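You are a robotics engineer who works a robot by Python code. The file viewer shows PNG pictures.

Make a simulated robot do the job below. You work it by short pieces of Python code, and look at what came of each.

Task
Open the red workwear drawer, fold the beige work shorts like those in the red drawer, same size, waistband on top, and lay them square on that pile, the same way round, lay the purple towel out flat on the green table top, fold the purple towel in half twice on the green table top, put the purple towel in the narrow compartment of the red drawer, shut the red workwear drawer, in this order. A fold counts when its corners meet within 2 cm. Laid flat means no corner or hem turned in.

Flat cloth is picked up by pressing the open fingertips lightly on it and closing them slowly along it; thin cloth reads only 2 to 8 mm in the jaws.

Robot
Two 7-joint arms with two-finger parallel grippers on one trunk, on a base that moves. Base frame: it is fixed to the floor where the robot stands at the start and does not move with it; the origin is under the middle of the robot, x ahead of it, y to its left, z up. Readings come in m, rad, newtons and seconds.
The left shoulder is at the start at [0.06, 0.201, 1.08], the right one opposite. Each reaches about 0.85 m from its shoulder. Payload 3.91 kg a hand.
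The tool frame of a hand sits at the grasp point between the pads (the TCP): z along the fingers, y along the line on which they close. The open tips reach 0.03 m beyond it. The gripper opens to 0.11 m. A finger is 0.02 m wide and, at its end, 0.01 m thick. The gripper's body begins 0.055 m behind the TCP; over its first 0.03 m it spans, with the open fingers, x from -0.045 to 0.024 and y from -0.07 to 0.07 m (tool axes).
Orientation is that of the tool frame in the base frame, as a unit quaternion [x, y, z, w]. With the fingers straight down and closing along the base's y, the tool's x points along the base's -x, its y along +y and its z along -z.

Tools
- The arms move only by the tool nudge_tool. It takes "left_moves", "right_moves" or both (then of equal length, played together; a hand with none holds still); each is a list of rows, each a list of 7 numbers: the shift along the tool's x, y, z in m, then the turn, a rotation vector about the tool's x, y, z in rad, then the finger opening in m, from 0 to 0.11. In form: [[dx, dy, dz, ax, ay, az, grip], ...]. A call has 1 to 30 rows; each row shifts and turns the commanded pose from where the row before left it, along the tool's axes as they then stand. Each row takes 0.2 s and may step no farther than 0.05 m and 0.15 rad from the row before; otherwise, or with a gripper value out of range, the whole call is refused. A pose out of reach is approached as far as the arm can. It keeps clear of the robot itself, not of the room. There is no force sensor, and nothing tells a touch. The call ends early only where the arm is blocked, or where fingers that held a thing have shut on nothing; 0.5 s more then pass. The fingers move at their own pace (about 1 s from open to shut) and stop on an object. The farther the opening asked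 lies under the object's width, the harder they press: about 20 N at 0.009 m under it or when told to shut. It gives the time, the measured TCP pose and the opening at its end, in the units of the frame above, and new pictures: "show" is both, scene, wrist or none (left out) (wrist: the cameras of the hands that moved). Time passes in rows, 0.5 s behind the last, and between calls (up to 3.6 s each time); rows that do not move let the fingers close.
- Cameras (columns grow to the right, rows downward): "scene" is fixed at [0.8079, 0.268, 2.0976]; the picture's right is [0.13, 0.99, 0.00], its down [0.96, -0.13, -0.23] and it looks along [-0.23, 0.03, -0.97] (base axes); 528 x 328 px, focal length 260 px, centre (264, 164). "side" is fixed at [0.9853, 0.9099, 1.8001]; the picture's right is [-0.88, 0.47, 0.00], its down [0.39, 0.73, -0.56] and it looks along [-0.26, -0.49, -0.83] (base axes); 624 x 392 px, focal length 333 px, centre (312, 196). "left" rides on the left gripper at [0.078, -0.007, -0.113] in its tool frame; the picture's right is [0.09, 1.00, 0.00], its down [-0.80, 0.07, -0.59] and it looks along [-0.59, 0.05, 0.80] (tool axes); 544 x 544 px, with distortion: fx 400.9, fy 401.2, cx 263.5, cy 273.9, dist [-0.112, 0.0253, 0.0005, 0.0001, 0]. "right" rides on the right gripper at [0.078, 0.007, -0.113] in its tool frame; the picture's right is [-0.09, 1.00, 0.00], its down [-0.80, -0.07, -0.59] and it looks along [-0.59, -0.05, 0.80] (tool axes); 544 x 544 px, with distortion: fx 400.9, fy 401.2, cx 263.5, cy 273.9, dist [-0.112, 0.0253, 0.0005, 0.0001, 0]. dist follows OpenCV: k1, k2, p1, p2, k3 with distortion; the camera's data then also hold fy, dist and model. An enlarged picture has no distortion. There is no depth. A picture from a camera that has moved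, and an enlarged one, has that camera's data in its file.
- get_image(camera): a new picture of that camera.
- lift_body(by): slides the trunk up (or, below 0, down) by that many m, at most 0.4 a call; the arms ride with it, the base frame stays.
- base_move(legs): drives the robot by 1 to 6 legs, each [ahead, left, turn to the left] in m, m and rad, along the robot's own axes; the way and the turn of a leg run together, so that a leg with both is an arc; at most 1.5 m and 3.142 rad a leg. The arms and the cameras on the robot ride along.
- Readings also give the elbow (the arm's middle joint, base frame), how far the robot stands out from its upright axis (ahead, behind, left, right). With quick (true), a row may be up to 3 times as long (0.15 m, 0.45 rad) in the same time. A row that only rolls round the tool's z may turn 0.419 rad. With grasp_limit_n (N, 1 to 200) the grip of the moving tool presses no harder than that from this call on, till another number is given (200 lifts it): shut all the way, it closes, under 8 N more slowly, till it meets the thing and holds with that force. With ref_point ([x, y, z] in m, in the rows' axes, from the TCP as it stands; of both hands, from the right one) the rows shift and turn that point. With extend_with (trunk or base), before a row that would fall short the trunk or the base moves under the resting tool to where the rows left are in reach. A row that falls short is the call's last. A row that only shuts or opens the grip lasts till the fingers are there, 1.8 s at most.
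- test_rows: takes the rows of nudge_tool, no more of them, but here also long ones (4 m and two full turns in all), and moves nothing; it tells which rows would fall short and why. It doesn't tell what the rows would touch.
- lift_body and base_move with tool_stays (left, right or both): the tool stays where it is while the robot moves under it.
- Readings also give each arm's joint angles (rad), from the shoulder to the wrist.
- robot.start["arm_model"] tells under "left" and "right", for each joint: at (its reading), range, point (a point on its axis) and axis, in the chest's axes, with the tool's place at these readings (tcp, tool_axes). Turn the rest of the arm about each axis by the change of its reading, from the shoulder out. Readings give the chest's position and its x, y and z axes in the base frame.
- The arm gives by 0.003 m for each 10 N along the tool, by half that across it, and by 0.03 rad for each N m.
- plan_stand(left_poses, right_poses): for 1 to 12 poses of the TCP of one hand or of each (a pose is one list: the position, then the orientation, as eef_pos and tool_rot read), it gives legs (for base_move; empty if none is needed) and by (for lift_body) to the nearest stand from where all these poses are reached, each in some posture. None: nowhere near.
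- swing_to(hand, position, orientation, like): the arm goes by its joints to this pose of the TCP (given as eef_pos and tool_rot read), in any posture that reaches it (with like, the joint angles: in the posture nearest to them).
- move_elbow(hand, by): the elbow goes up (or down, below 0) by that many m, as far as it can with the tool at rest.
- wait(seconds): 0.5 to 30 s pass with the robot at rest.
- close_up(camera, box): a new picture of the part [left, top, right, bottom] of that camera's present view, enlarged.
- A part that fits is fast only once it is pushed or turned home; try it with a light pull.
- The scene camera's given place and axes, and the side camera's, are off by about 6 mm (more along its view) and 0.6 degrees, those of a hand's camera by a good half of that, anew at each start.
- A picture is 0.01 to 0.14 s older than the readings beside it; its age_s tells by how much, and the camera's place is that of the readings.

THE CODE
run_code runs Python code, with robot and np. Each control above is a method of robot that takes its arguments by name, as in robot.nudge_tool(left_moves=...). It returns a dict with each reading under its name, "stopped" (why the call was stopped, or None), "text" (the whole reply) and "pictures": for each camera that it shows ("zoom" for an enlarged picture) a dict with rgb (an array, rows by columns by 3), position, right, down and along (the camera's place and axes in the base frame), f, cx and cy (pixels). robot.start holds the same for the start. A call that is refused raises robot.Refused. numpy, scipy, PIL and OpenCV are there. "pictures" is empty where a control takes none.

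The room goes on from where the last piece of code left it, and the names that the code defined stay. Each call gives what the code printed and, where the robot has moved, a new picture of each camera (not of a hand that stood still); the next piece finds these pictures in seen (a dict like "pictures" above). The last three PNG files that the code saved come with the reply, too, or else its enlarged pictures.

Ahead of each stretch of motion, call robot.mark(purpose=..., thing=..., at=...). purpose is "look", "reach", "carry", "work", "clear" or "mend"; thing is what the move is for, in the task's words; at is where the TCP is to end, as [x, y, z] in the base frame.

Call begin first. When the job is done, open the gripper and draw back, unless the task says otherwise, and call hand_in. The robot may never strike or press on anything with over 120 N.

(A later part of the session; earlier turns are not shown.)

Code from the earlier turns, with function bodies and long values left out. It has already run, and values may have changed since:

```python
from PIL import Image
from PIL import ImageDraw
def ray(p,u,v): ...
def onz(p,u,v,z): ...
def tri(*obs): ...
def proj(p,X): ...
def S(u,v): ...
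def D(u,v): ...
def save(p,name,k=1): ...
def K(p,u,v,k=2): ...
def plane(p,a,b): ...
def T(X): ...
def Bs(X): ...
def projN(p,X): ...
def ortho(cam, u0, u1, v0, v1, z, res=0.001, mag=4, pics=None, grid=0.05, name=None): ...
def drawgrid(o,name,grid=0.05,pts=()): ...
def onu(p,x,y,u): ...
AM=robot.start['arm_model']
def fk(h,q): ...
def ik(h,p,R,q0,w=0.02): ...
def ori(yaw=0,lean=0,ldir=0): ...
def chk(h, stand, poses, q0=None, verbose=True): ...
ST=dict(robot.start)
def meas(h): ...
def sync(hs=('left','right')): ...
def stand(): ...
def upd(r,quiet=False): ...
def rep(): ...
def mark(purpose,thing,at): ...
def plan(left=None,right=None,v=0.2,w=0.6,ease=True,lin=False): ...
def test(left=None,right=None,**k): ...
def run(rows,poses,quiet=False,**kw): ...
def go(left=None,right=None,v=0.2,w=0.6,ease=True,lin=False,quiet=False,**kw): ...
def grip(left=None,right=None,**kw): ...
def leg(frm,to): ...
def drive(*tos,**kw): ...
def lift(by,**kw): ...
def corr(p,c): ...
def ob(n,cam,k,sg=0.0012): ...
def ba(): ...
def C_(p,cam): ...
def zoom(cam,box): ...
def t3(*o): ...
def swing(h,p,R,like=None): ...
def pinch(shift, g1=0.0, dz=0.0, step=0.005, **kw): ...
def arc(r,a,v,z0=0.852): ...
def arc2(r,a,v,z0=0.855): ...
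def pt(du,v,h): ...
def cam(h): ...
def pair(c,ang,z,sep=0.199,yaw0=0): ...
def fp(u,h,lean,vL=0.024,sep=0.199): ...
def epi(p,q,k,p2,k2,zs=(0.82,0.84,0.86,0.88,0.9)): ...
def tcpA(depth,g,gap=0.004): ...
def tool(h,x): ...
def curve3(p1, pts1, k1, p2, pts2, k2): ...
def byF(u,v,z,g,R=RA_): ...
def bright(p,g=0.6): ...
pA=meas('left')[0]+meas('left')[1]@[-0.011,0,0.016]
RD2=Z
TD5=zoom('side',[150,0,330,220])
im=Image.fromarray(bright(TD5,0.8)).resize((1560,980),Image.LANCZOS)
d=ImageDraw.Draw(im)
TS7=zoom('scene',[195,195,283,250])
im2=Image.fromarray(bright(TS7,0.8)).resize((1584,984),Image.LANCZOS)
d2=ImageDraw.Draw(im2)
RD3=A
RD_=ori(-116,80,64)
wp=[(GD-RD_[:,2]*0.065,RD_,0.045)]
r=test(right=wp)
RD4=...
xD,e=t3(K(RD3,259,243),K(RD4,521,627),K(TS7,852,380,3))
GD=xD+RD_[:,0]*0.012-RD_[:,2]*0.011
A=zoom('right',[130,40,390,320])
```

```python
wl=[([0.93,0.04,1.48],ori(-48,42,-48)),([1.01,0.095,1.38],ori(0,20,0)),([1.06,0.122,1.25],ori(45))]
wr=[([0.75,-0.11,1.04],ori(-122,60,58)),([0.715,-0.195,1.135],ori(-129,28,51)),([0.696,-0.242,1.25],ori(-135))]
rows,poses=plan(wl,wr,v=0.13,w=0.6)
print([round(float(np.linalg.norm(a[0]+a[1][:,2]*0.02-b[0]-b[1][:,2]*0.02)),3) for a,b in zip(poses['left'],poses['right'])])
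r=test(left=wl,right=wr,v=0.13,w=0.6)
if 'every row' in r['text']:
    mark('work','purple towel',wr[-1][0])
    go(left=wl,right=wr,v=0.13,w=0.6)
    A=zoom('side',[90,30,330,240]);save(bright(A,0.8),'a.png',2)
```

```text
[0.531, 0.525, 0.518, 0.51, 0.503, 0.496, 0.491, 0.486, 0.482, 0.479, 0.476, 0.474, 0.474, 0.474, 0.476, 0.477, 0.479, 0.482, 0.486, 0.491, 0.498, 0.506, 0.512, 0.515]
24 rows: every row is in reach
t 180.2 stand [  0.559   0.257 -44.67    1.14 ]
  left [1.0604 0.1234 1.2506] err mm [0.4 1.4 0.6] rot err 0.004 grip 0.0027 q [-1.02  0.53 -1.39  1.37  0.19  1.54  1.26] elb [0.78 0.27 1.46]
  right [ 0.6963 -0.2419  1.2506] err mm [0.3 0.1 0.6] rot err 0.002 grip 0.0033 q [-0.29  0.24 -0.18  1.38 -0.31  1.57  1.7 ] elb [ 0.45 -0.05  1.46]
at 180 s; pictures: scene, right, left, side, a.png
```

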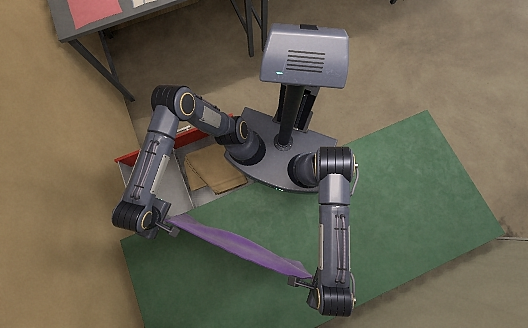

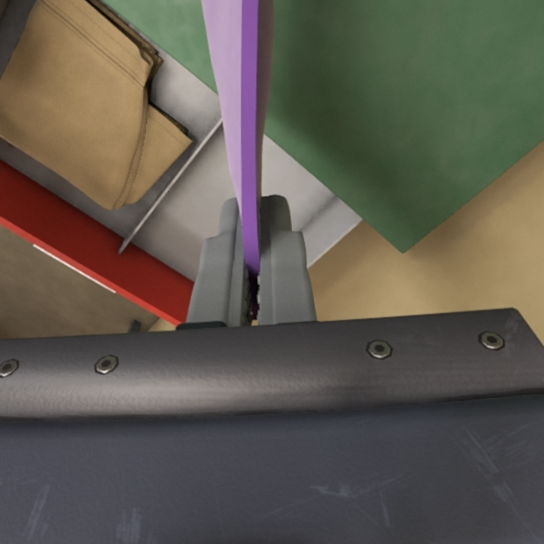

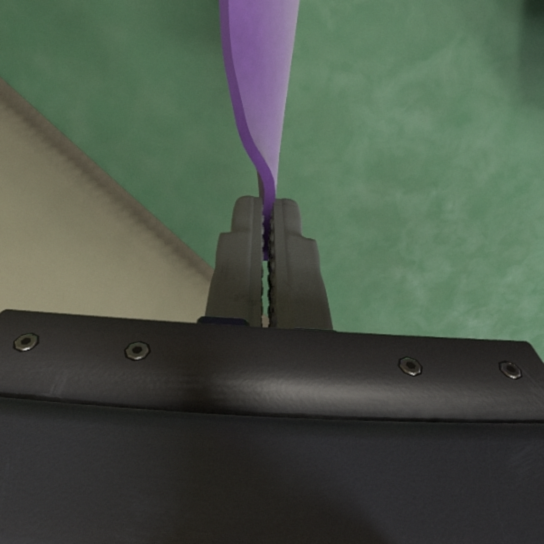

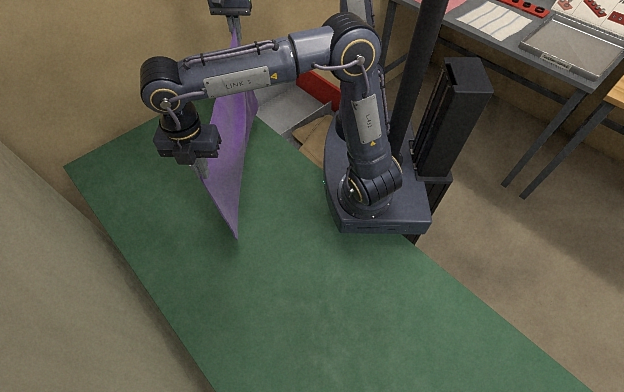

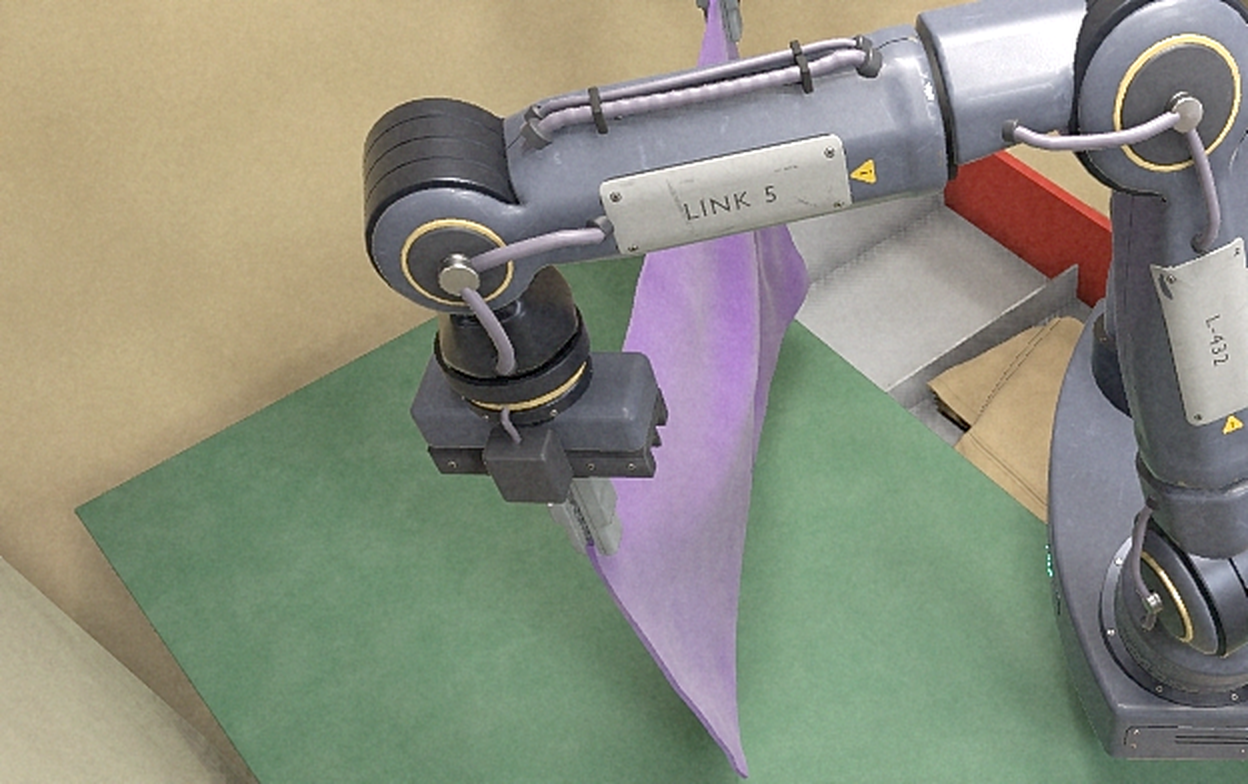

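```python
mark('carry','purple towel',[1.03,0.24,1.2])
drive((0.32,0.505,0))
ZT=0.821;VC=0.505
def tw(u,h,lean,sep):
    RL=ori(90,lean,0);RR=ori(-90,lean,0);o=-RL[:,2]*0.03
    return (np.array([u,VC+sep/2,ZT+h])+o,RL),(np.array([u,VC-sep/2,ZT+h])+o,RR)
W=[tw(1.05,0.365,45,0.532)]
r=test(left=[w[0] for w in W],right=[w[1] for w in W],v=0.1,w=0.3)
if 'every row' in r['text']:
    go(left=[w[0] for w in W],right=[w[1] for w in W],v=0.1,w=0.3)
```

```text
t 183.5 stand [ 0.318  0.509 -0.896  1.14 ]
  left [0.7762 0.7604 1.2509] err mm [0. 0. 0.] rot err 0.000 grip 0.0027 q [-1.01  0.53 -1.39  1.37  0.19  1.55  1.26] elb [0.48 0.67 1.46]
  right [0.7661 0.2442 1.2508] err mm [0. 0. 0.] rot err 0.000 grip 0.0033 q [-0.29  0.24 -0.18  1.38 -0.31  1.57  1.7 ] elb [0.45 0.21 1.46]
16 rows: every row is in reach
t 187.5 stand [ 0.318  0.509 -0.896  1.14 ]
  left [1.0294 0.77   1.2079] err mm [ 0.7 -1.   0.7] rot err 0.005 grip 0.0027 q [-0.52  0.76 -1.    1.17  0.65  0.66  1.07] elb [0.59 0.68 1.41]
  right [1.0289 0.239  1.2071] err mm [ 0.1 -0.  -0.1] rot err 0.005 grip 0.0033 q [-0.13  0.63 -0.17  1.13 -0.28  0.61  1.6 ] elb [0.57 0.23 1.41]
at 188 s; pictures: scene, right, left, side
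```

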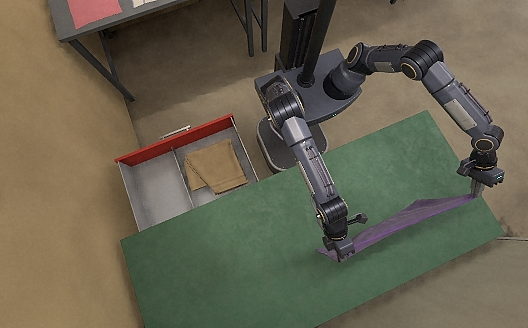

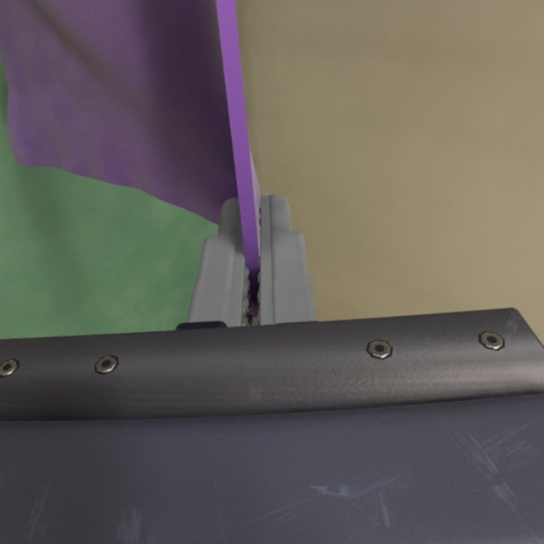

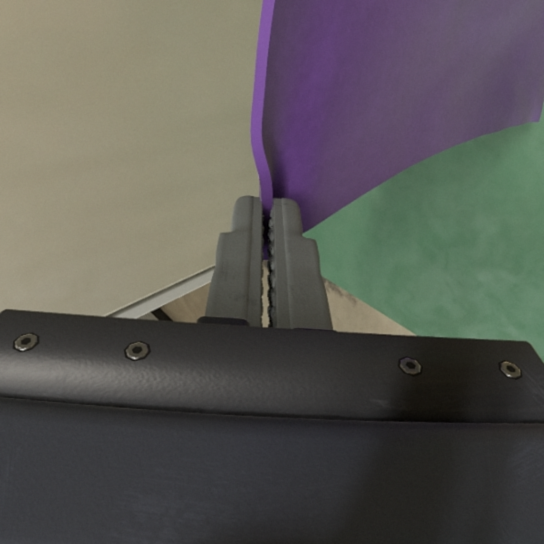

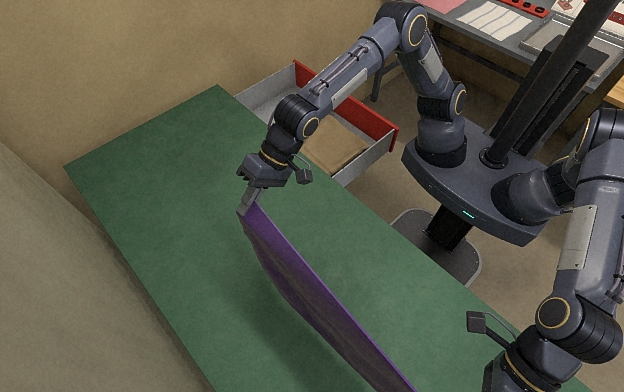

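```python
rep()
p=robot.get_image(camera='side')['pictures']['side']
from PIL import Image
Image.fromarray(p['rgb']).resize((1248,784)).save('s.png')
```

```text
t 187.5 stand [ 0.318  0.509 -0.896  1.14 ]
  left [1.0294 0.77   1.2079] err mm [ 0.7 -1.   0.7] rot err 0.005 grip 0.0027 q [-0.52  0.76 -1.    1.17  0.65  0.66  1.07] elb [0.59 0.68 1.41]
  right [1.0289 0.239  1.2071] err mm [ 0.1 -0.  -0.1] rot err 0.005 grip 0.0033 q [-0.13  0.63 -0.17  1.13 -0.28  0.61  1.6 ] elb [0.57 0.23 1.41]
at 190 s; pictures: s.png
```

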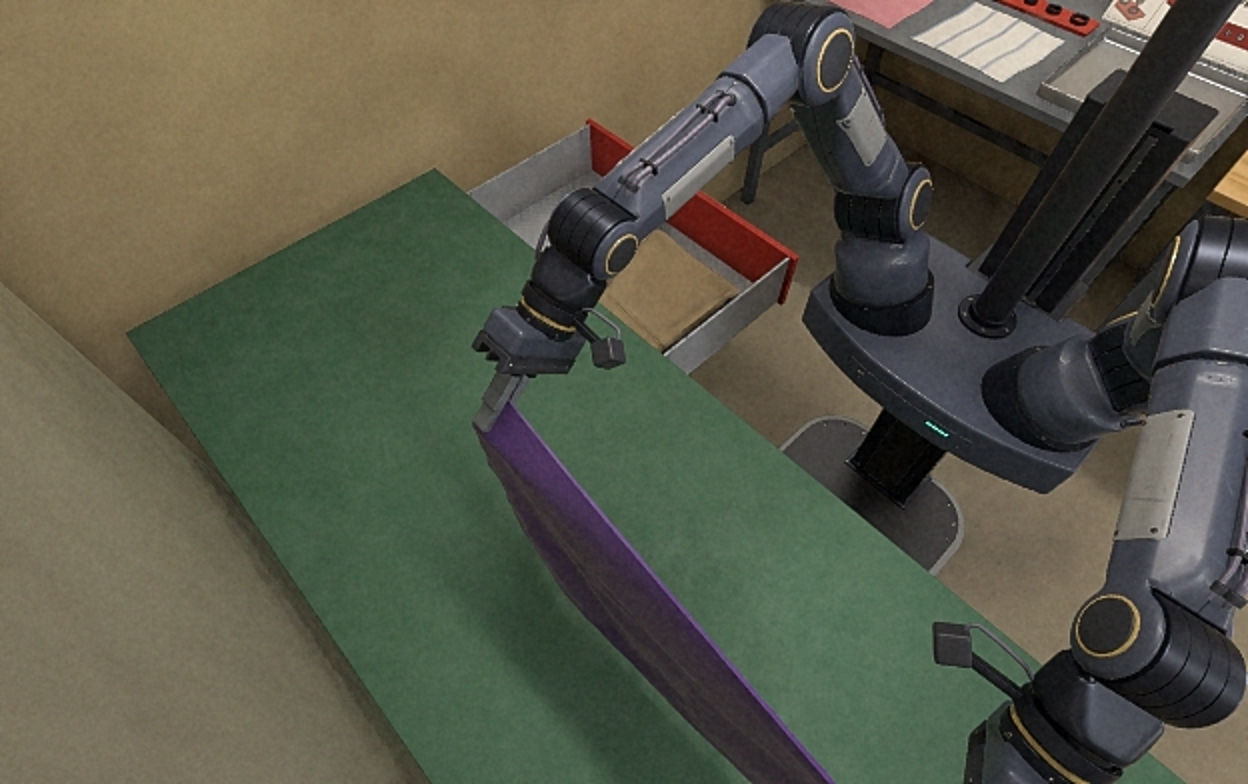

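```python
pl=robot.get_image(camera='left')['pictures']['left']
pr=robot.get_image(camera='right')['pictures']['right']
Image.fromarray(np.hstack([pl['rgb'],pr['rgb']])).resize((1632,816)).save('h.png')
p=robot.get_image(camera='scene')['pictures']['scene']
Image.fromarray(p['rgb']).resize((1320,820)).save('s.png')
print(ZT,VC)
path=[(1.04,0.330,45),(0.99,0.30,45),(0.87,0.17,43),(0.76,0.06,40),(0.705,0.015,40)]
L=[tw(u,h,l,0.532)[0] for u,h,l in path];R=[tw(u,h,l,0.532)[1] for u,h,l in path]
print(test(L,R)['text'])
```

```text
0.821 0.505
15 rows: every row is in reach
every row is in reach
at 190 s; pictures: scene, side, h.png, s.png
```

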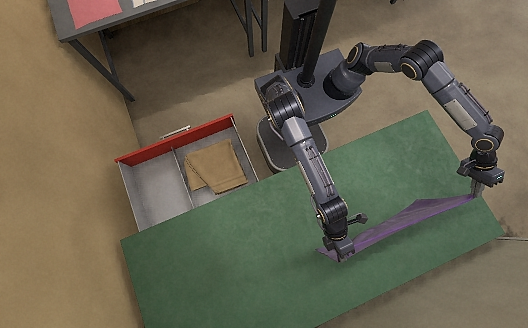

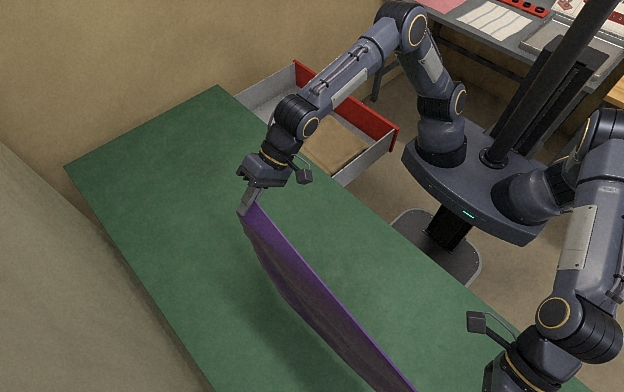

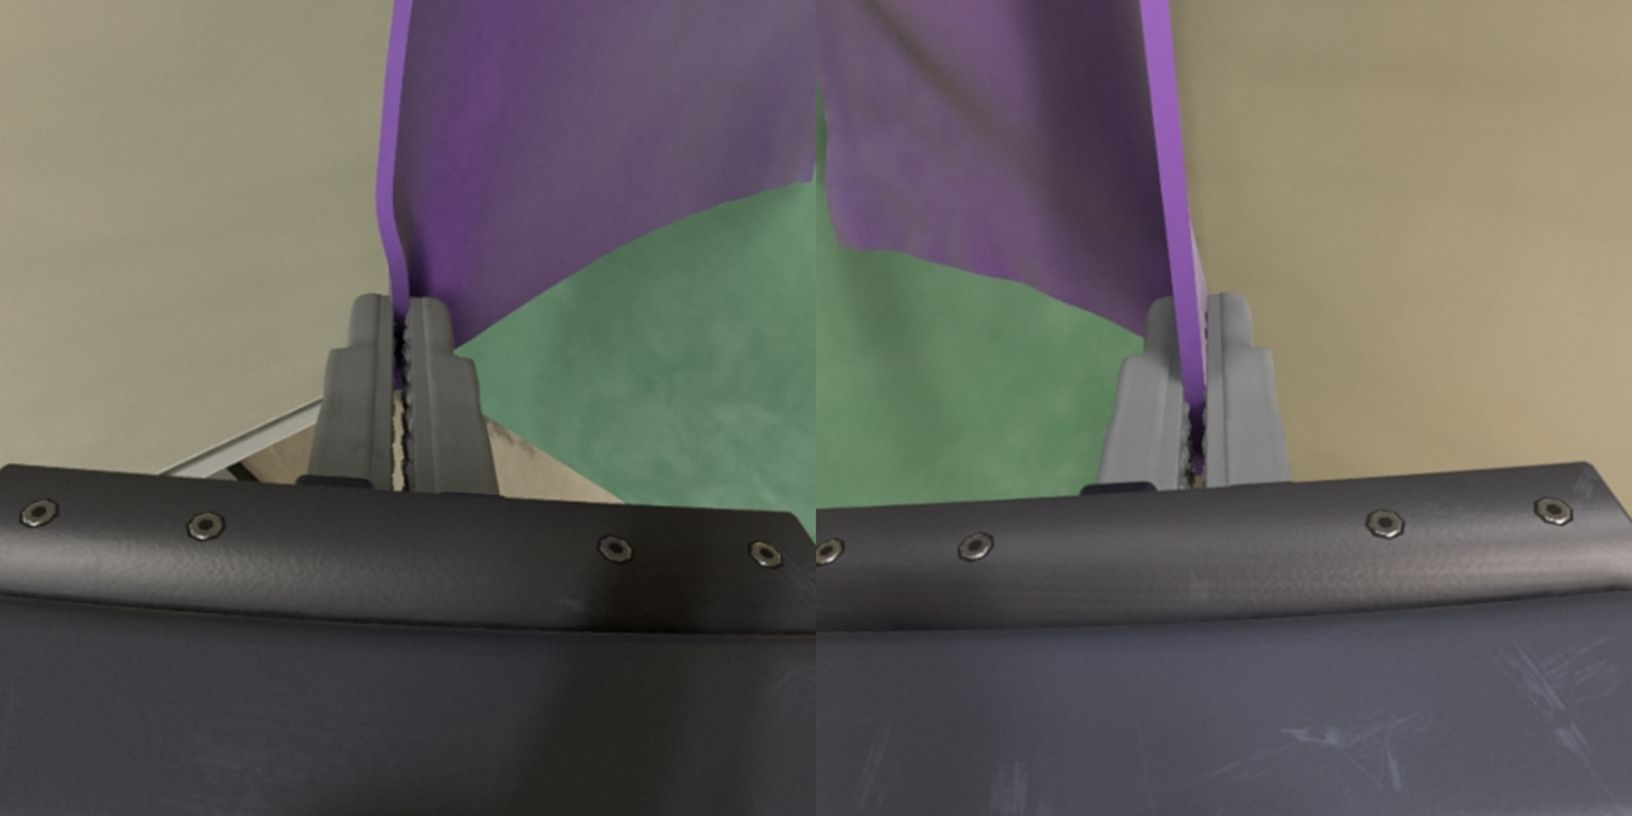

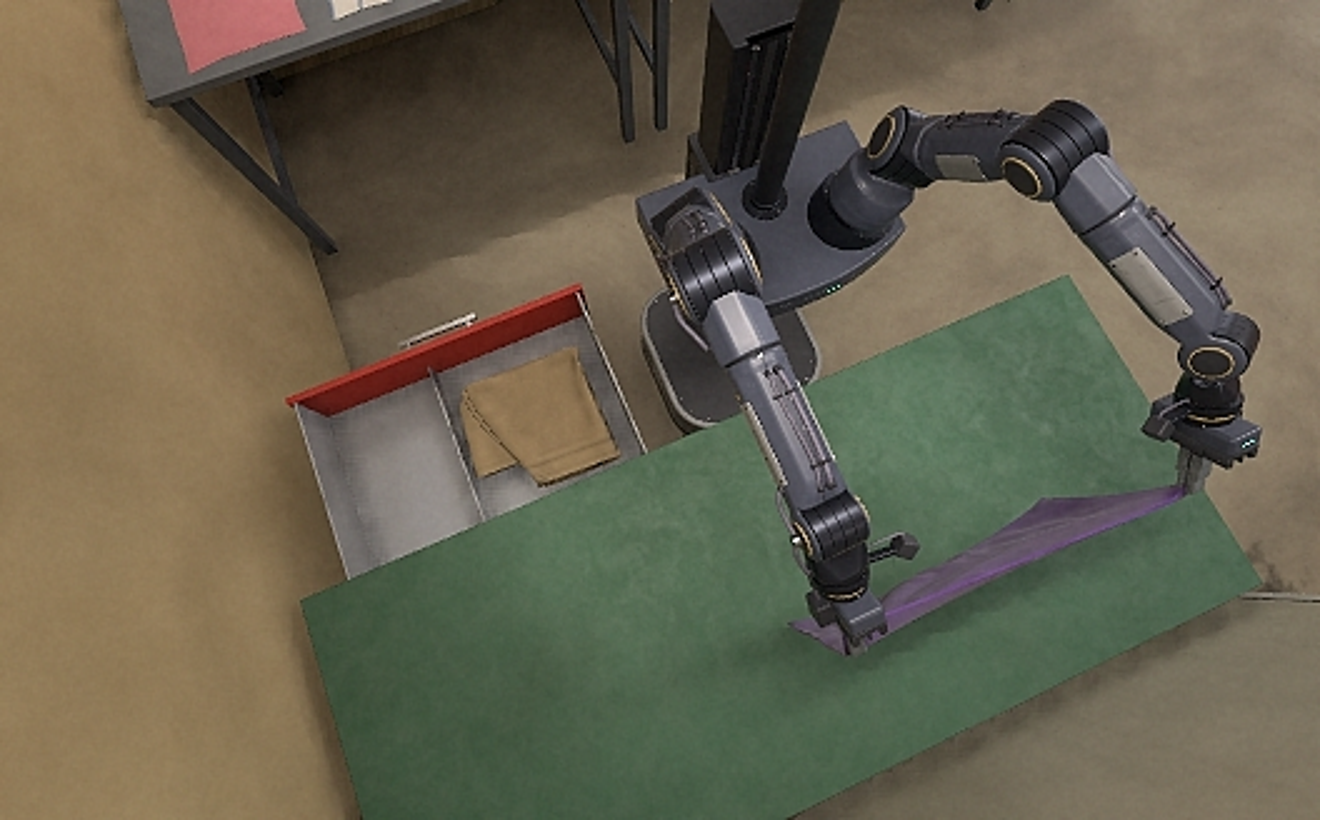

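```python
zs=zoom('scene',[300,170,480,282]);save(zs,'a.png',1)
print(zs['rgb'].shape)
```

```text
(328, 528, 3)
at 190 s; pictures: a.png
```

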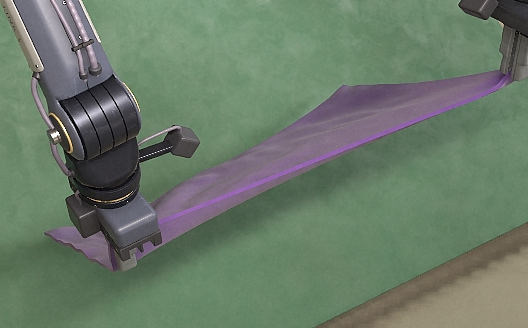

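```python
pl=C_(pl,'left');pr=C_(pr,'right')
print(t3(K(zs,344,85,1),K(pl,811,181,1.5)))
print(t3(K(zs,44,232,1),K(pr,26,247,1.5)))
ps=C_(robot.get_image(camera='side')['pictures']['side'],'side')
zz=zoom('side',[220,170,450,314]);save(zz,'a.png',2)
```

```text
(array([1.0229, 0.7596, 0.8671]), [0.0008, 0.0008])
(array([1.028 , 0.2101, 0.8968]), [0.001, 0.001])
at 190 s; pictures: a.png
```

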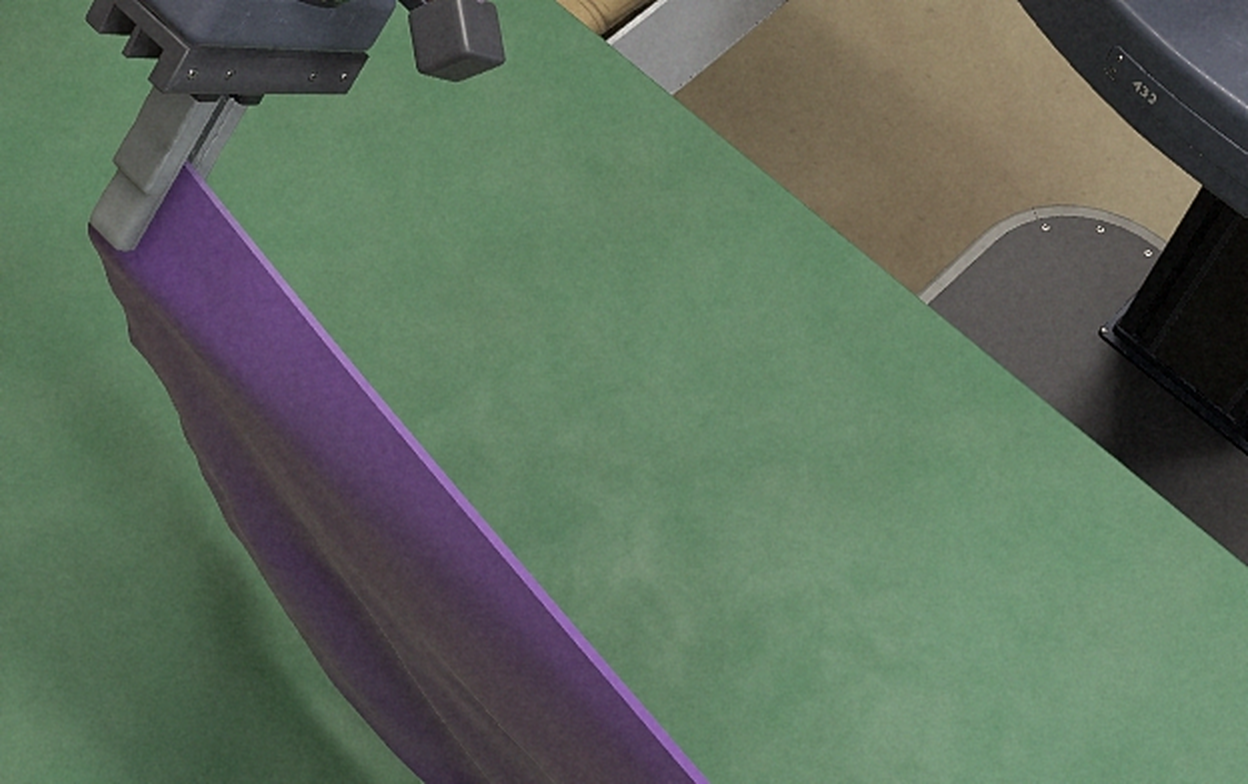

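```python
path=[(1.04,0.33,45),(0.975,0.29,45),(0.83,0.18,44),(0.74,0.08,42),(0.70,0.02,40)]
L=[tw(u,h,l,0.532)[0] for u,h,l in path];R=[tw(u,h,l,0.532)[1] for u,h,l in path]
r=test(L,R);print(r['text'])
S=stand();print(S)
chk('left',(S[0],S[1],S[2],1.14),L,ST['left']['joints'] if 'joints' in ST.get('left',{}) else [-0.52,0.76,-1.,1.17,0.65,0.66,1.07])
chk('right',(S[0],S[1],S[2],1.14),R,[-0.13,0.63,-0.17,1.13,-0.28,0.61,1.6])
```

```text
15 rows: every row is in reach
every row is in reach
(np.float64(0.3178299169750798), np.float64(0.5087364974872689), np.float64(-0.8958015470855133), 1.1403)
   [1.019 0.771 1.172] err 0.000 [-0.49  0.78 -0.94  1.24  0.68  0.56  1.  ] elbow [0.59 0.68 1.4 ] wrist(chest) [0.55 0.27 0.18]
   [0.954 0.771 1.132] err 0.000 [-0.54  0.62 -0.85  1.59  0.69  0.32  0.86] elbow [0.55 0.71 1.43] wrist(chest) [0.49 0.27 0.14]
   [0.809 0.771 1.023] err 0.000 [-0.06  0.39 -0.29  2.2   0.16 -0.26  1.12] elbow [0.51 0.81 1.44] wrist(chest) [0.34 0.27 0.03]
   [0.72  0.771 0.923] err 0.000 [ 0.2   0.64 -0.21  2.45 -0.12 -0.75  1.25] elbow [0.58 0.84 1.38] wrist(chest) [ 0.26  0.27 -0.06]
   [0.681 0.771 0.864] err 0.000 [ 0.32  0.9  -0.22  2.47 -0.2  -1.    1.24] elbow [0.63 0.86 1.31] wrist(chest) [ 0.23  0.27 -0.12]
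   [1.019 0.239 1.172] err 0.000 [-0.11  0.65 -0.18  1.21 -0.28  0.51  1.62] elbow [0.57 0.23 1.4 ] wrist(chest) [ 0.56 -0.26  0.18]
   [0.954 0.239 1.132] err 0.000 [-0.17  0.51 -0.28  1.56 -0.33  0.29  1.68] elbow [0.54 0.23 1.43] wrist(chest) [ 0.5  -0.26  0.14]
   [0.809 0.239 1.023] err 0.000 [-0.28  0.45 -0.53  2.18 -0.23 -0.25  1.55] elbow [0.51 0.24 1.44] wrist(chest) [ 0.35 -0.26  0.03]
   [0.72  0.239 0.923] err 0.000 [-0.08  0.71 -0.5   2.42 -0.29 -0.76  1.54] elbow [0.59 0.23 1.39] wrist(chest) [ 0.27 -0.27 -0.06]
   [0.681 0.239 0.864] err 0.000 [ 0.05  0.97 -0.48  2.45 -0.3  -1.03  1.51] elbow [0.65 0.22 1.32] wrist(chest) [ 0.24 -0.27 -0.12]
at 190 s; pictures: scene, side
```

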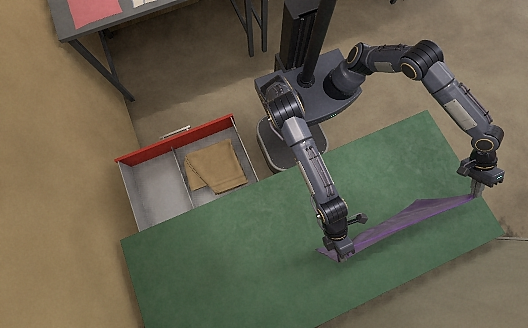

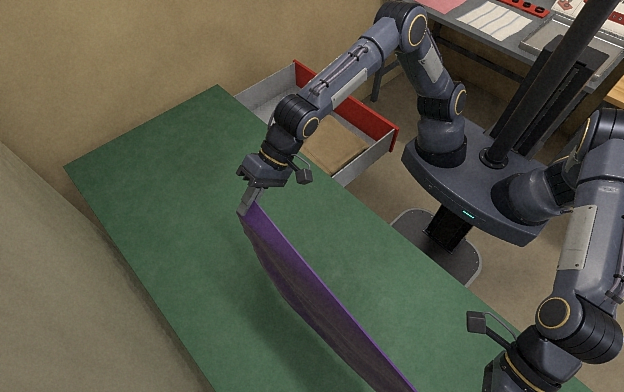

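```python
mark('work','lay the purple towel out flat',L[-1][0])
go(left=L[:3],right=R[:3],v=0.15)
zs=zoom('scene',[290,130,490,254]);save(zs,'a.png',2)
```

```text
t 192.8 stand [ 0.318  0.509 -0.896  1.141]
  left [0.809  0.7705 1.0228] err mm [-0.2 -0.5  0.2] rot err 0.005 grip 0.0027 q [ 0.17  0.36 -0.02  2.23  0.41 -0.3   0.82] elb [0.5  0.83 1.43]
  right [0.8091 0.2397 1.023 ] err mm [-0.   0.7  0.4] rot err 0.008 grip 0.0033 q [-0.4   0.46 -0.66  2.2  -0.42 -0.28  1.77] elb [0.52 0.25 1.44]
at 193 s; pictures: scene, right, left, side, a.png
```

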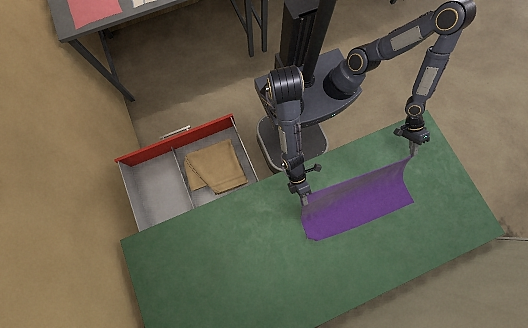

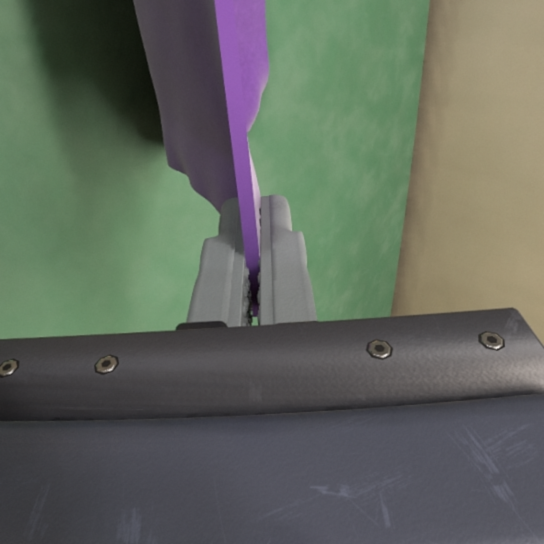

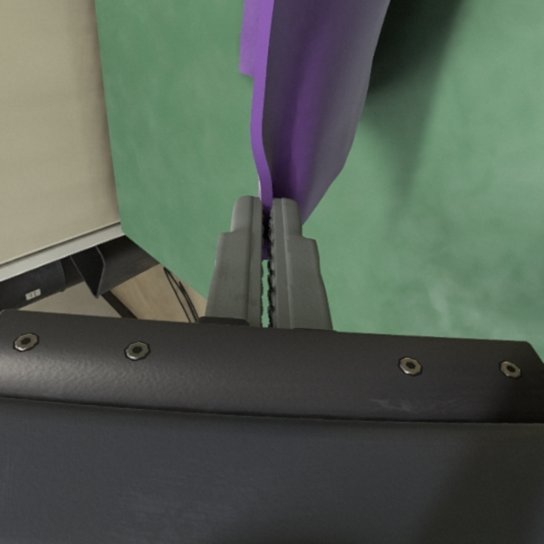

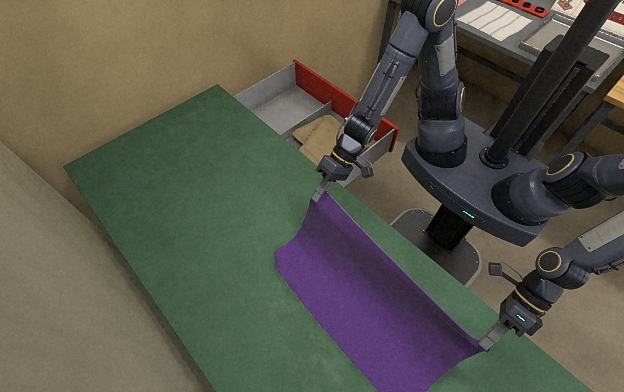

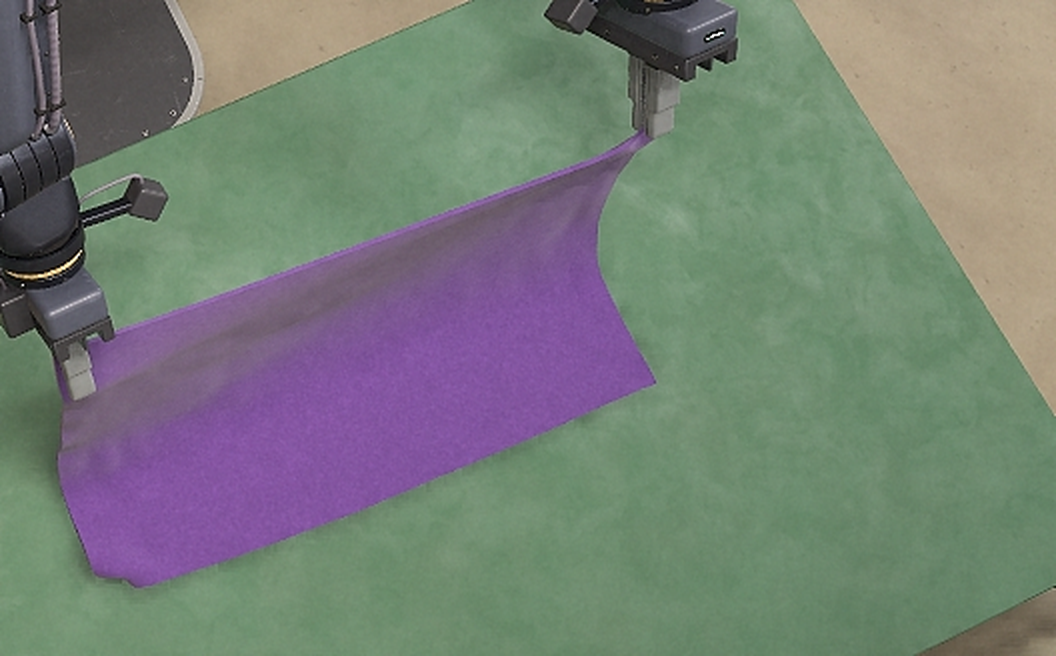

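```python
z1=zoom('scene',[285,215,351,256]);z2=zoom('side',[250,235,328,284])
save(z1,'a.png',2);save(z2,'b.png',2)
O=ortho('scene',0.8,1.12,0.12,0.85,0.824,res=0.0007,name='c.png')
```

```text
at 194 s; pictures: a.png, b.png, c.png
```

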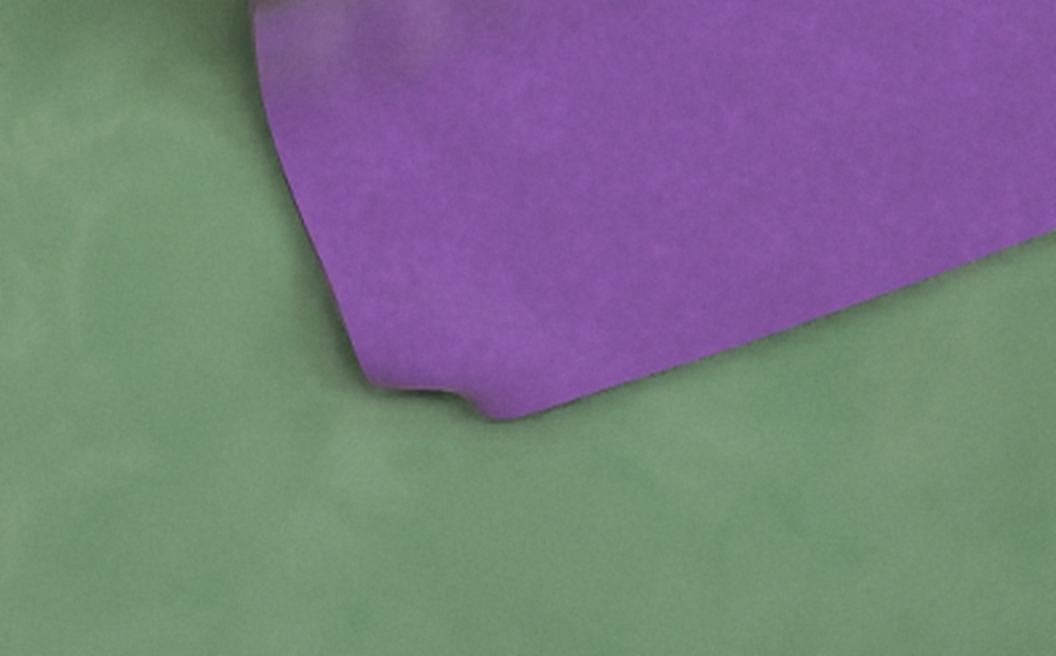

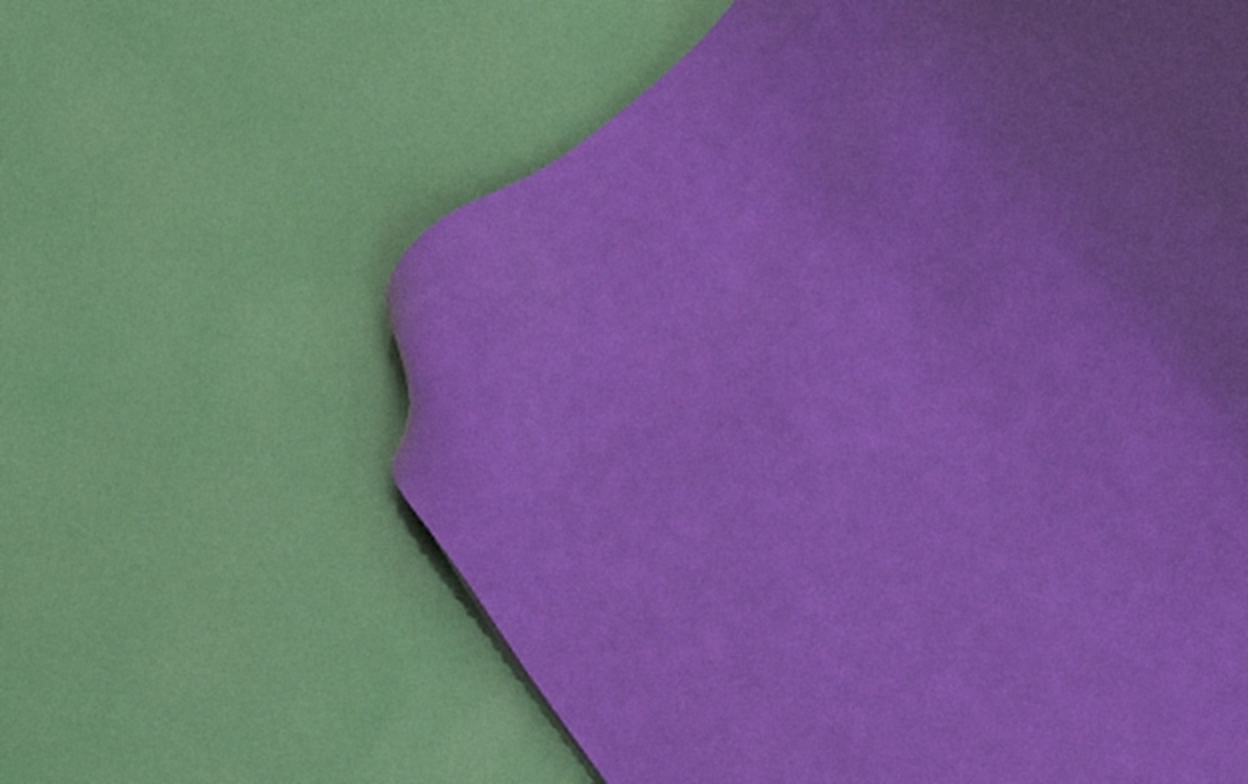

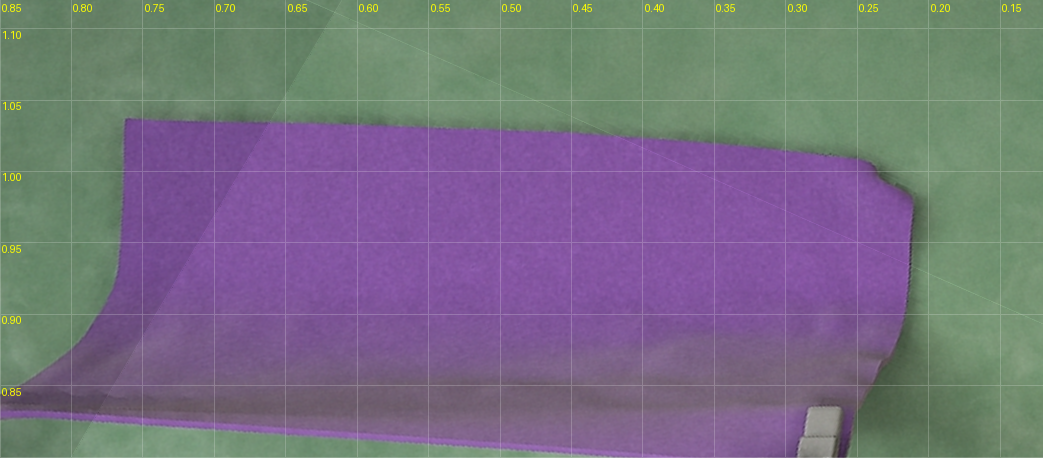

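```python
a=pr['rgb'][0:272,0:272];save(a,'a.png',3.5)
print(t3(K(z1,505,419),K(z2,394,478)))
print(t3(K(z1,372,384),K(z2,392,280)))
print(t3(K(z1,450,390),K(z2,409,400)))
for q in ((505,419),(372,384),(450,390)): print(T(onz(*K(z1,*q),0.826)))
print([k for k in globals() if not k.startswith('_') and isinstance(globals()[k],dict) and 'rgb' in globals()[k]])
```

```text
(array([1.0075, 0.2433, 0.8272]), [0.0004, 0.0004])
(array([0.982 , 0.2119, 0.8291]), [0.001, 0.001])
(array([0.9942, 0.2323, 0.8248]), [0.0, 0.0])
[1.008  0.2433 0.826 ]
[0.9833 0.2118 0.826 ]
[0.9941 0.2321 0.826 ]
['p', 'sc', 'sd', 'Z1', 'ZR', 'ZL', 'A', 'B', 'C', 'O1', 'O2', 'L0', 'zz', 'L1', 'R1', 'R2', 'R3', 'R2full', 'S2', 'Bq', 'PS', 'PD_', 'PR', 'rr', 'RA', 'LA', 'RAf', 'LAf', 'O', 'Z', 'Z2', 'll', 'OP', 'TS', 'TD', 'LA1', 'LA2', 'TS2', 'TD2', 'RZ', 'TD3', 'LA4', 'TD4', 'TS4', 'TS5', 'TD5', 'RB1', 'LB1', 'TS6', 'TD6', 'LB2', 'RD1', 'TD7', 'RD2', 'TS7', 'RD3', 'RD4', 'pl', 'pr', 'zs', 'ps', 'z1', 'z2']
at 194 s; pictures: a.png
```

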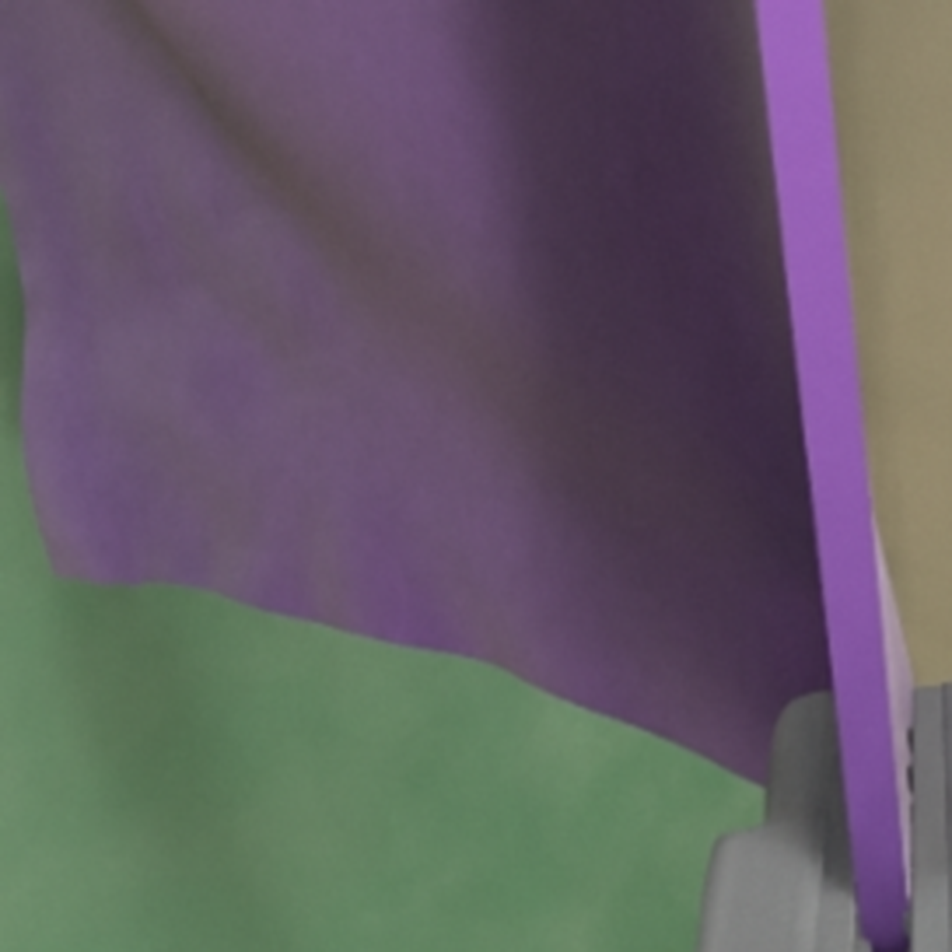

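```python
print([(j['range']) for j in AM['left']['joints']] if 'joints' in AM['left'] else AM['left'].keys())
print(AM['left'].get('range'))
qL=[0.17,0.36,-0.02,2.23,0.41,-0.3,0.82];qR=[-0.4,0.46,-0.66,2.2,-0.42,-0.28,1.77]
path=[(0.70,0.26,25),(0.56,0.31,0),(0.56,0.25,-5),(0.66,0.18,-15),(0.75,0.12,-25)]
L=[tw(u,h,l,0.532)[0] for u,h,l in path];R=[tw(u,h,l,0.532)[1] for u,h,l in path]
print(test(L,R)['text'])
S=stand()
q1=chk('left',S,L,qL);q2=chk('right',S,R,qR)
path2=[(0.95,0.12,-25),(1.02,0.02,-35),(1.02,0.02,-45)]
L2=[tw(u,h,l,0.532)[0] for u,h,l in path2];R2=[tw(u,h,l,0.532)[1] for u,h,l in path2]
chk('left',(0.52,0.505,0,1.14),L2,q1);chk('right',(0.52,0.505,0,1.14),R2,q2)
print(ST.keys())
print(robot.start['text'][:1500])
```

```text
dict_keys(['at', 'range', 'point', 'axis', 'slides', 'tcp', 'tool_axes'])
[[-2.25147, 2.25147], [-1.46608, 2.05949], [-2.56563, 2.56563], [0.03491, 2.6529], [-2.86234, 2.86234], [-2.00713, 2.00713], [-3.00197, 3.00197]]
17 rows: every row is in reach
every row is in reach
   [0.687 0.771 1.108] err 0.000 [ 0.37 -0.13  0.31  2.27 -0.48  0.58  1.8 ] elbow [0.34 0.81 1.46] wrist(chest) [0.28 0.27 0.15]
   [0.56  0.771 1.161] err 0.000 [ 0.3  -0.38  0.28  2.2  -0.26  1.3   1.61] elbow [0.26 0.78 1.45] wrist(chest) [0.24 0.27 0.23]
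   [0.563 0.771 1.101] err 0.000 [ 0.34 -0.22  0.27  2.3  -0.33  1.14  1.67] elbow [0.31 0.8  1.46] wrist(chest) [0.26 0.27 0.16]
   [0.668 0.771 1.03 ] err 0.000 [ 0.26  0.35  0.2   1.98 -0.47  1.12  1.83] elbow [0.49 0.84 1.43] wrist(chest) [0.4  0.27 0.09]
   [0.763 0.771 0.968] err 0.000 [ 0.23  0.79  0.16  1.51 -0.48  1.33  1.8 ] elbow [0.61 0.84 1.35] wrist(chest) [0.53 0.27 0.01]
   [0.687 0.239 1.108] err 0.000 [-0.44 -0.11 -0.44  2.25 -0.63  0.62  1.92] elbow [0.34 0.18 1.45] wrist(chest) [ 0.29 -0.27  0.15]
   [0.56  0.239 1.161] err 0.000 [-0.47 -0.35 -0.28  2.18 -0.44  1.4   1.87] elbow [0.27 0.15 1.42] wrist(chest) [ 0.25 -0.27  0.23]
   [0.563 0.239 1.101] err 0.000 [-0.42 -0.2  -0.38  2.28 -0.45  1.2   1.82] elbow [0.31 0.17 1.44] wrist(chest) [ 0.27 -0.27  0.16]
   [0.668 0.239 1.03 ] err 0.000 [-0.2   0.39 -0.34  1.95 -0.28  1.07  1.64] elbow [0.5  0.22 1.44] wrist(chest) [ 0.41 -0.26  0.09]
   [0.763 0.239 0.968] err 0.000 [-0.08  0.82 -0.29  1.48 -0.19  1.27  1.57] elbow [0.62 0.24 1.36] wrist(chest) [ 0.54 -0.26  0.01]
   [0.963 0.771 0.968] err 0.000 [ 0.22  0.79  0.16  1.5  -0.48  1.33  1.79] elbow [0.81 0.84 1.35] wrist(chest) [0.53 0.27 0.01]
   [1.037 0.771 0.866] err 0.000 [ 0.22  1.29  0.12  0.87 -0.49  1.6   1.68] elbow [0.9 0.8 1.2] wrist(chest) [ 0.63  0.27 -0.11]
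   [1.041 0.771 0.862] err 0.000 [ 0.2   1.48  0.11  0.55 -0.48  1.89  1.6 ] elbow [0.91 0.78 1.15] wrist(chest) [ 0.67  0.27 -0.13]
   [0.963 0.239 0.968] err 0.000 [-0.07  0.8  -0.29  1.5  -0.19  1.26  1.57] elbow [0.82 0.24 1.37] wrist(chest) [ 0.53 -0.27  0.01]
   [1.037 0.239 0.866] err 0.000 [ 0.06  1.3  -0.26  0.87 -0.15  1.55  1.52] elbow [0.9  0.25 1.22] wrist(chest) [ 0.63 -0.27 -0.11]
   [1.041 0.239 0.862] err 0.000 [ 0.1   1.48 -0.26  0.55 -0.15  1.85  1.5 ] elbow [0.91 0.26 1.16] wrist(chest) [ 0.67 -0.27 -0.13]
dict_keys(['stopped', 'text', 'time', 'left_eef_pos', 'left_tool_rot', 'left_gripper_width', 'left_joint angles', 'left_elbow', 'right_eef_pos', 'right_tool_rot', 'right_gripper_width', 'right_joint angles', 'right_elbow', 'trunk travel left (down, up)', 'robot x, y, heading', 'stands out', 'chest position', 'chest axes', 'pictures', 'arm_model', "right joints allow a turn about the tool's z of", "left joints allow a turn about the tool's z of"])
time: 0.0
left_eef_pos: [0.4307, 0.2443, 1.1456]
left_tool_rot: [0.0, 1.0, 0.0, 0.0]
left_gripper_width: 0.1101
left_joint angles: [-0.138, 0.199, 0.005, 1.573, -0.351, 1.431, 0.202]
left_elbow: [0.126, 0.306, 1.395]
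right_eef_pos: [0.4331, -0.1039, 1.1123]
right_tool_rot: [0.0, 1.0, 0.0, 0.0]
right_gripper_width: 0.1101
right_joint angles: [-0.641, 0.384, -0.271, 1.607, -0.232, 1.302, 0.459]
right_elbow: [0.161, -0.2379, 1.401]
trunk travel left (down, up): [-0.524, 0.066]
robot x, y, heading: [0.0014, 0.0017, 0.001]
stands out: [0.48, 0.29, 0.37, 0.3]
chest position: [0.0017, 0.0004, 1.08]
chest axes: [[1.0, 0.0, -0.0016], [0.0, 1.0, -0.0004], [0.0016, 0.0004, 1.0]]
at 194 s; pictures: scene, side
```

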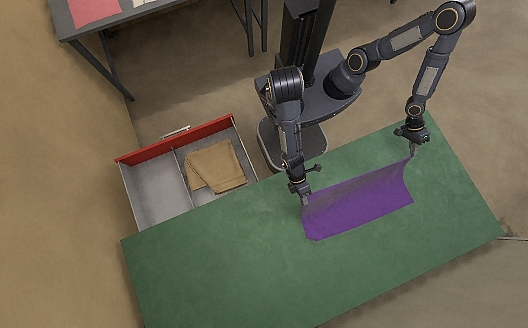

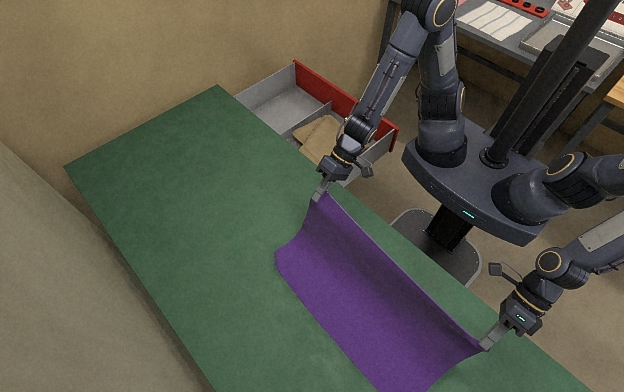

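```python
path=[(0.69,0.24,25),(0.56,0.32,0)]
L=[tw(u,h,l,0.532)[0] for u,h,l in path];R=[tw(u,h,l,0.532)[1] for u,h,l in path]
mark('mend','lay the purple towel out flat',L[-1][0])
go(left=L,right=R,v=0.15)
zz=zoom('side',[330,140,538,271]);save(zz,'a.png',2)
```

```text
t 197.2 stand [ 0.318  0.509 -0.896  1.141]
  left [0.5584 0.7702 1.1712] err mm [-1.6 -0.8  0.2] rot err 0.006 grip 0.0027 q [-0.53 -0.43 -0.28  2.19  2.69 -1.47 -1.2 ] elb [0.27 0.88 1.4 ]
  right [0.5594 0.2388 1.1708] err mm [-0.6 -0.2 -0.2] rot err 0.003 grip 0.0033 q [-1.06 -0.5  -0.61  2.17 -0.58  1.58  2.13] elb [0.29 0.07 1.37]
at 197 s; pictures: scene, right, left, side, a.png
```

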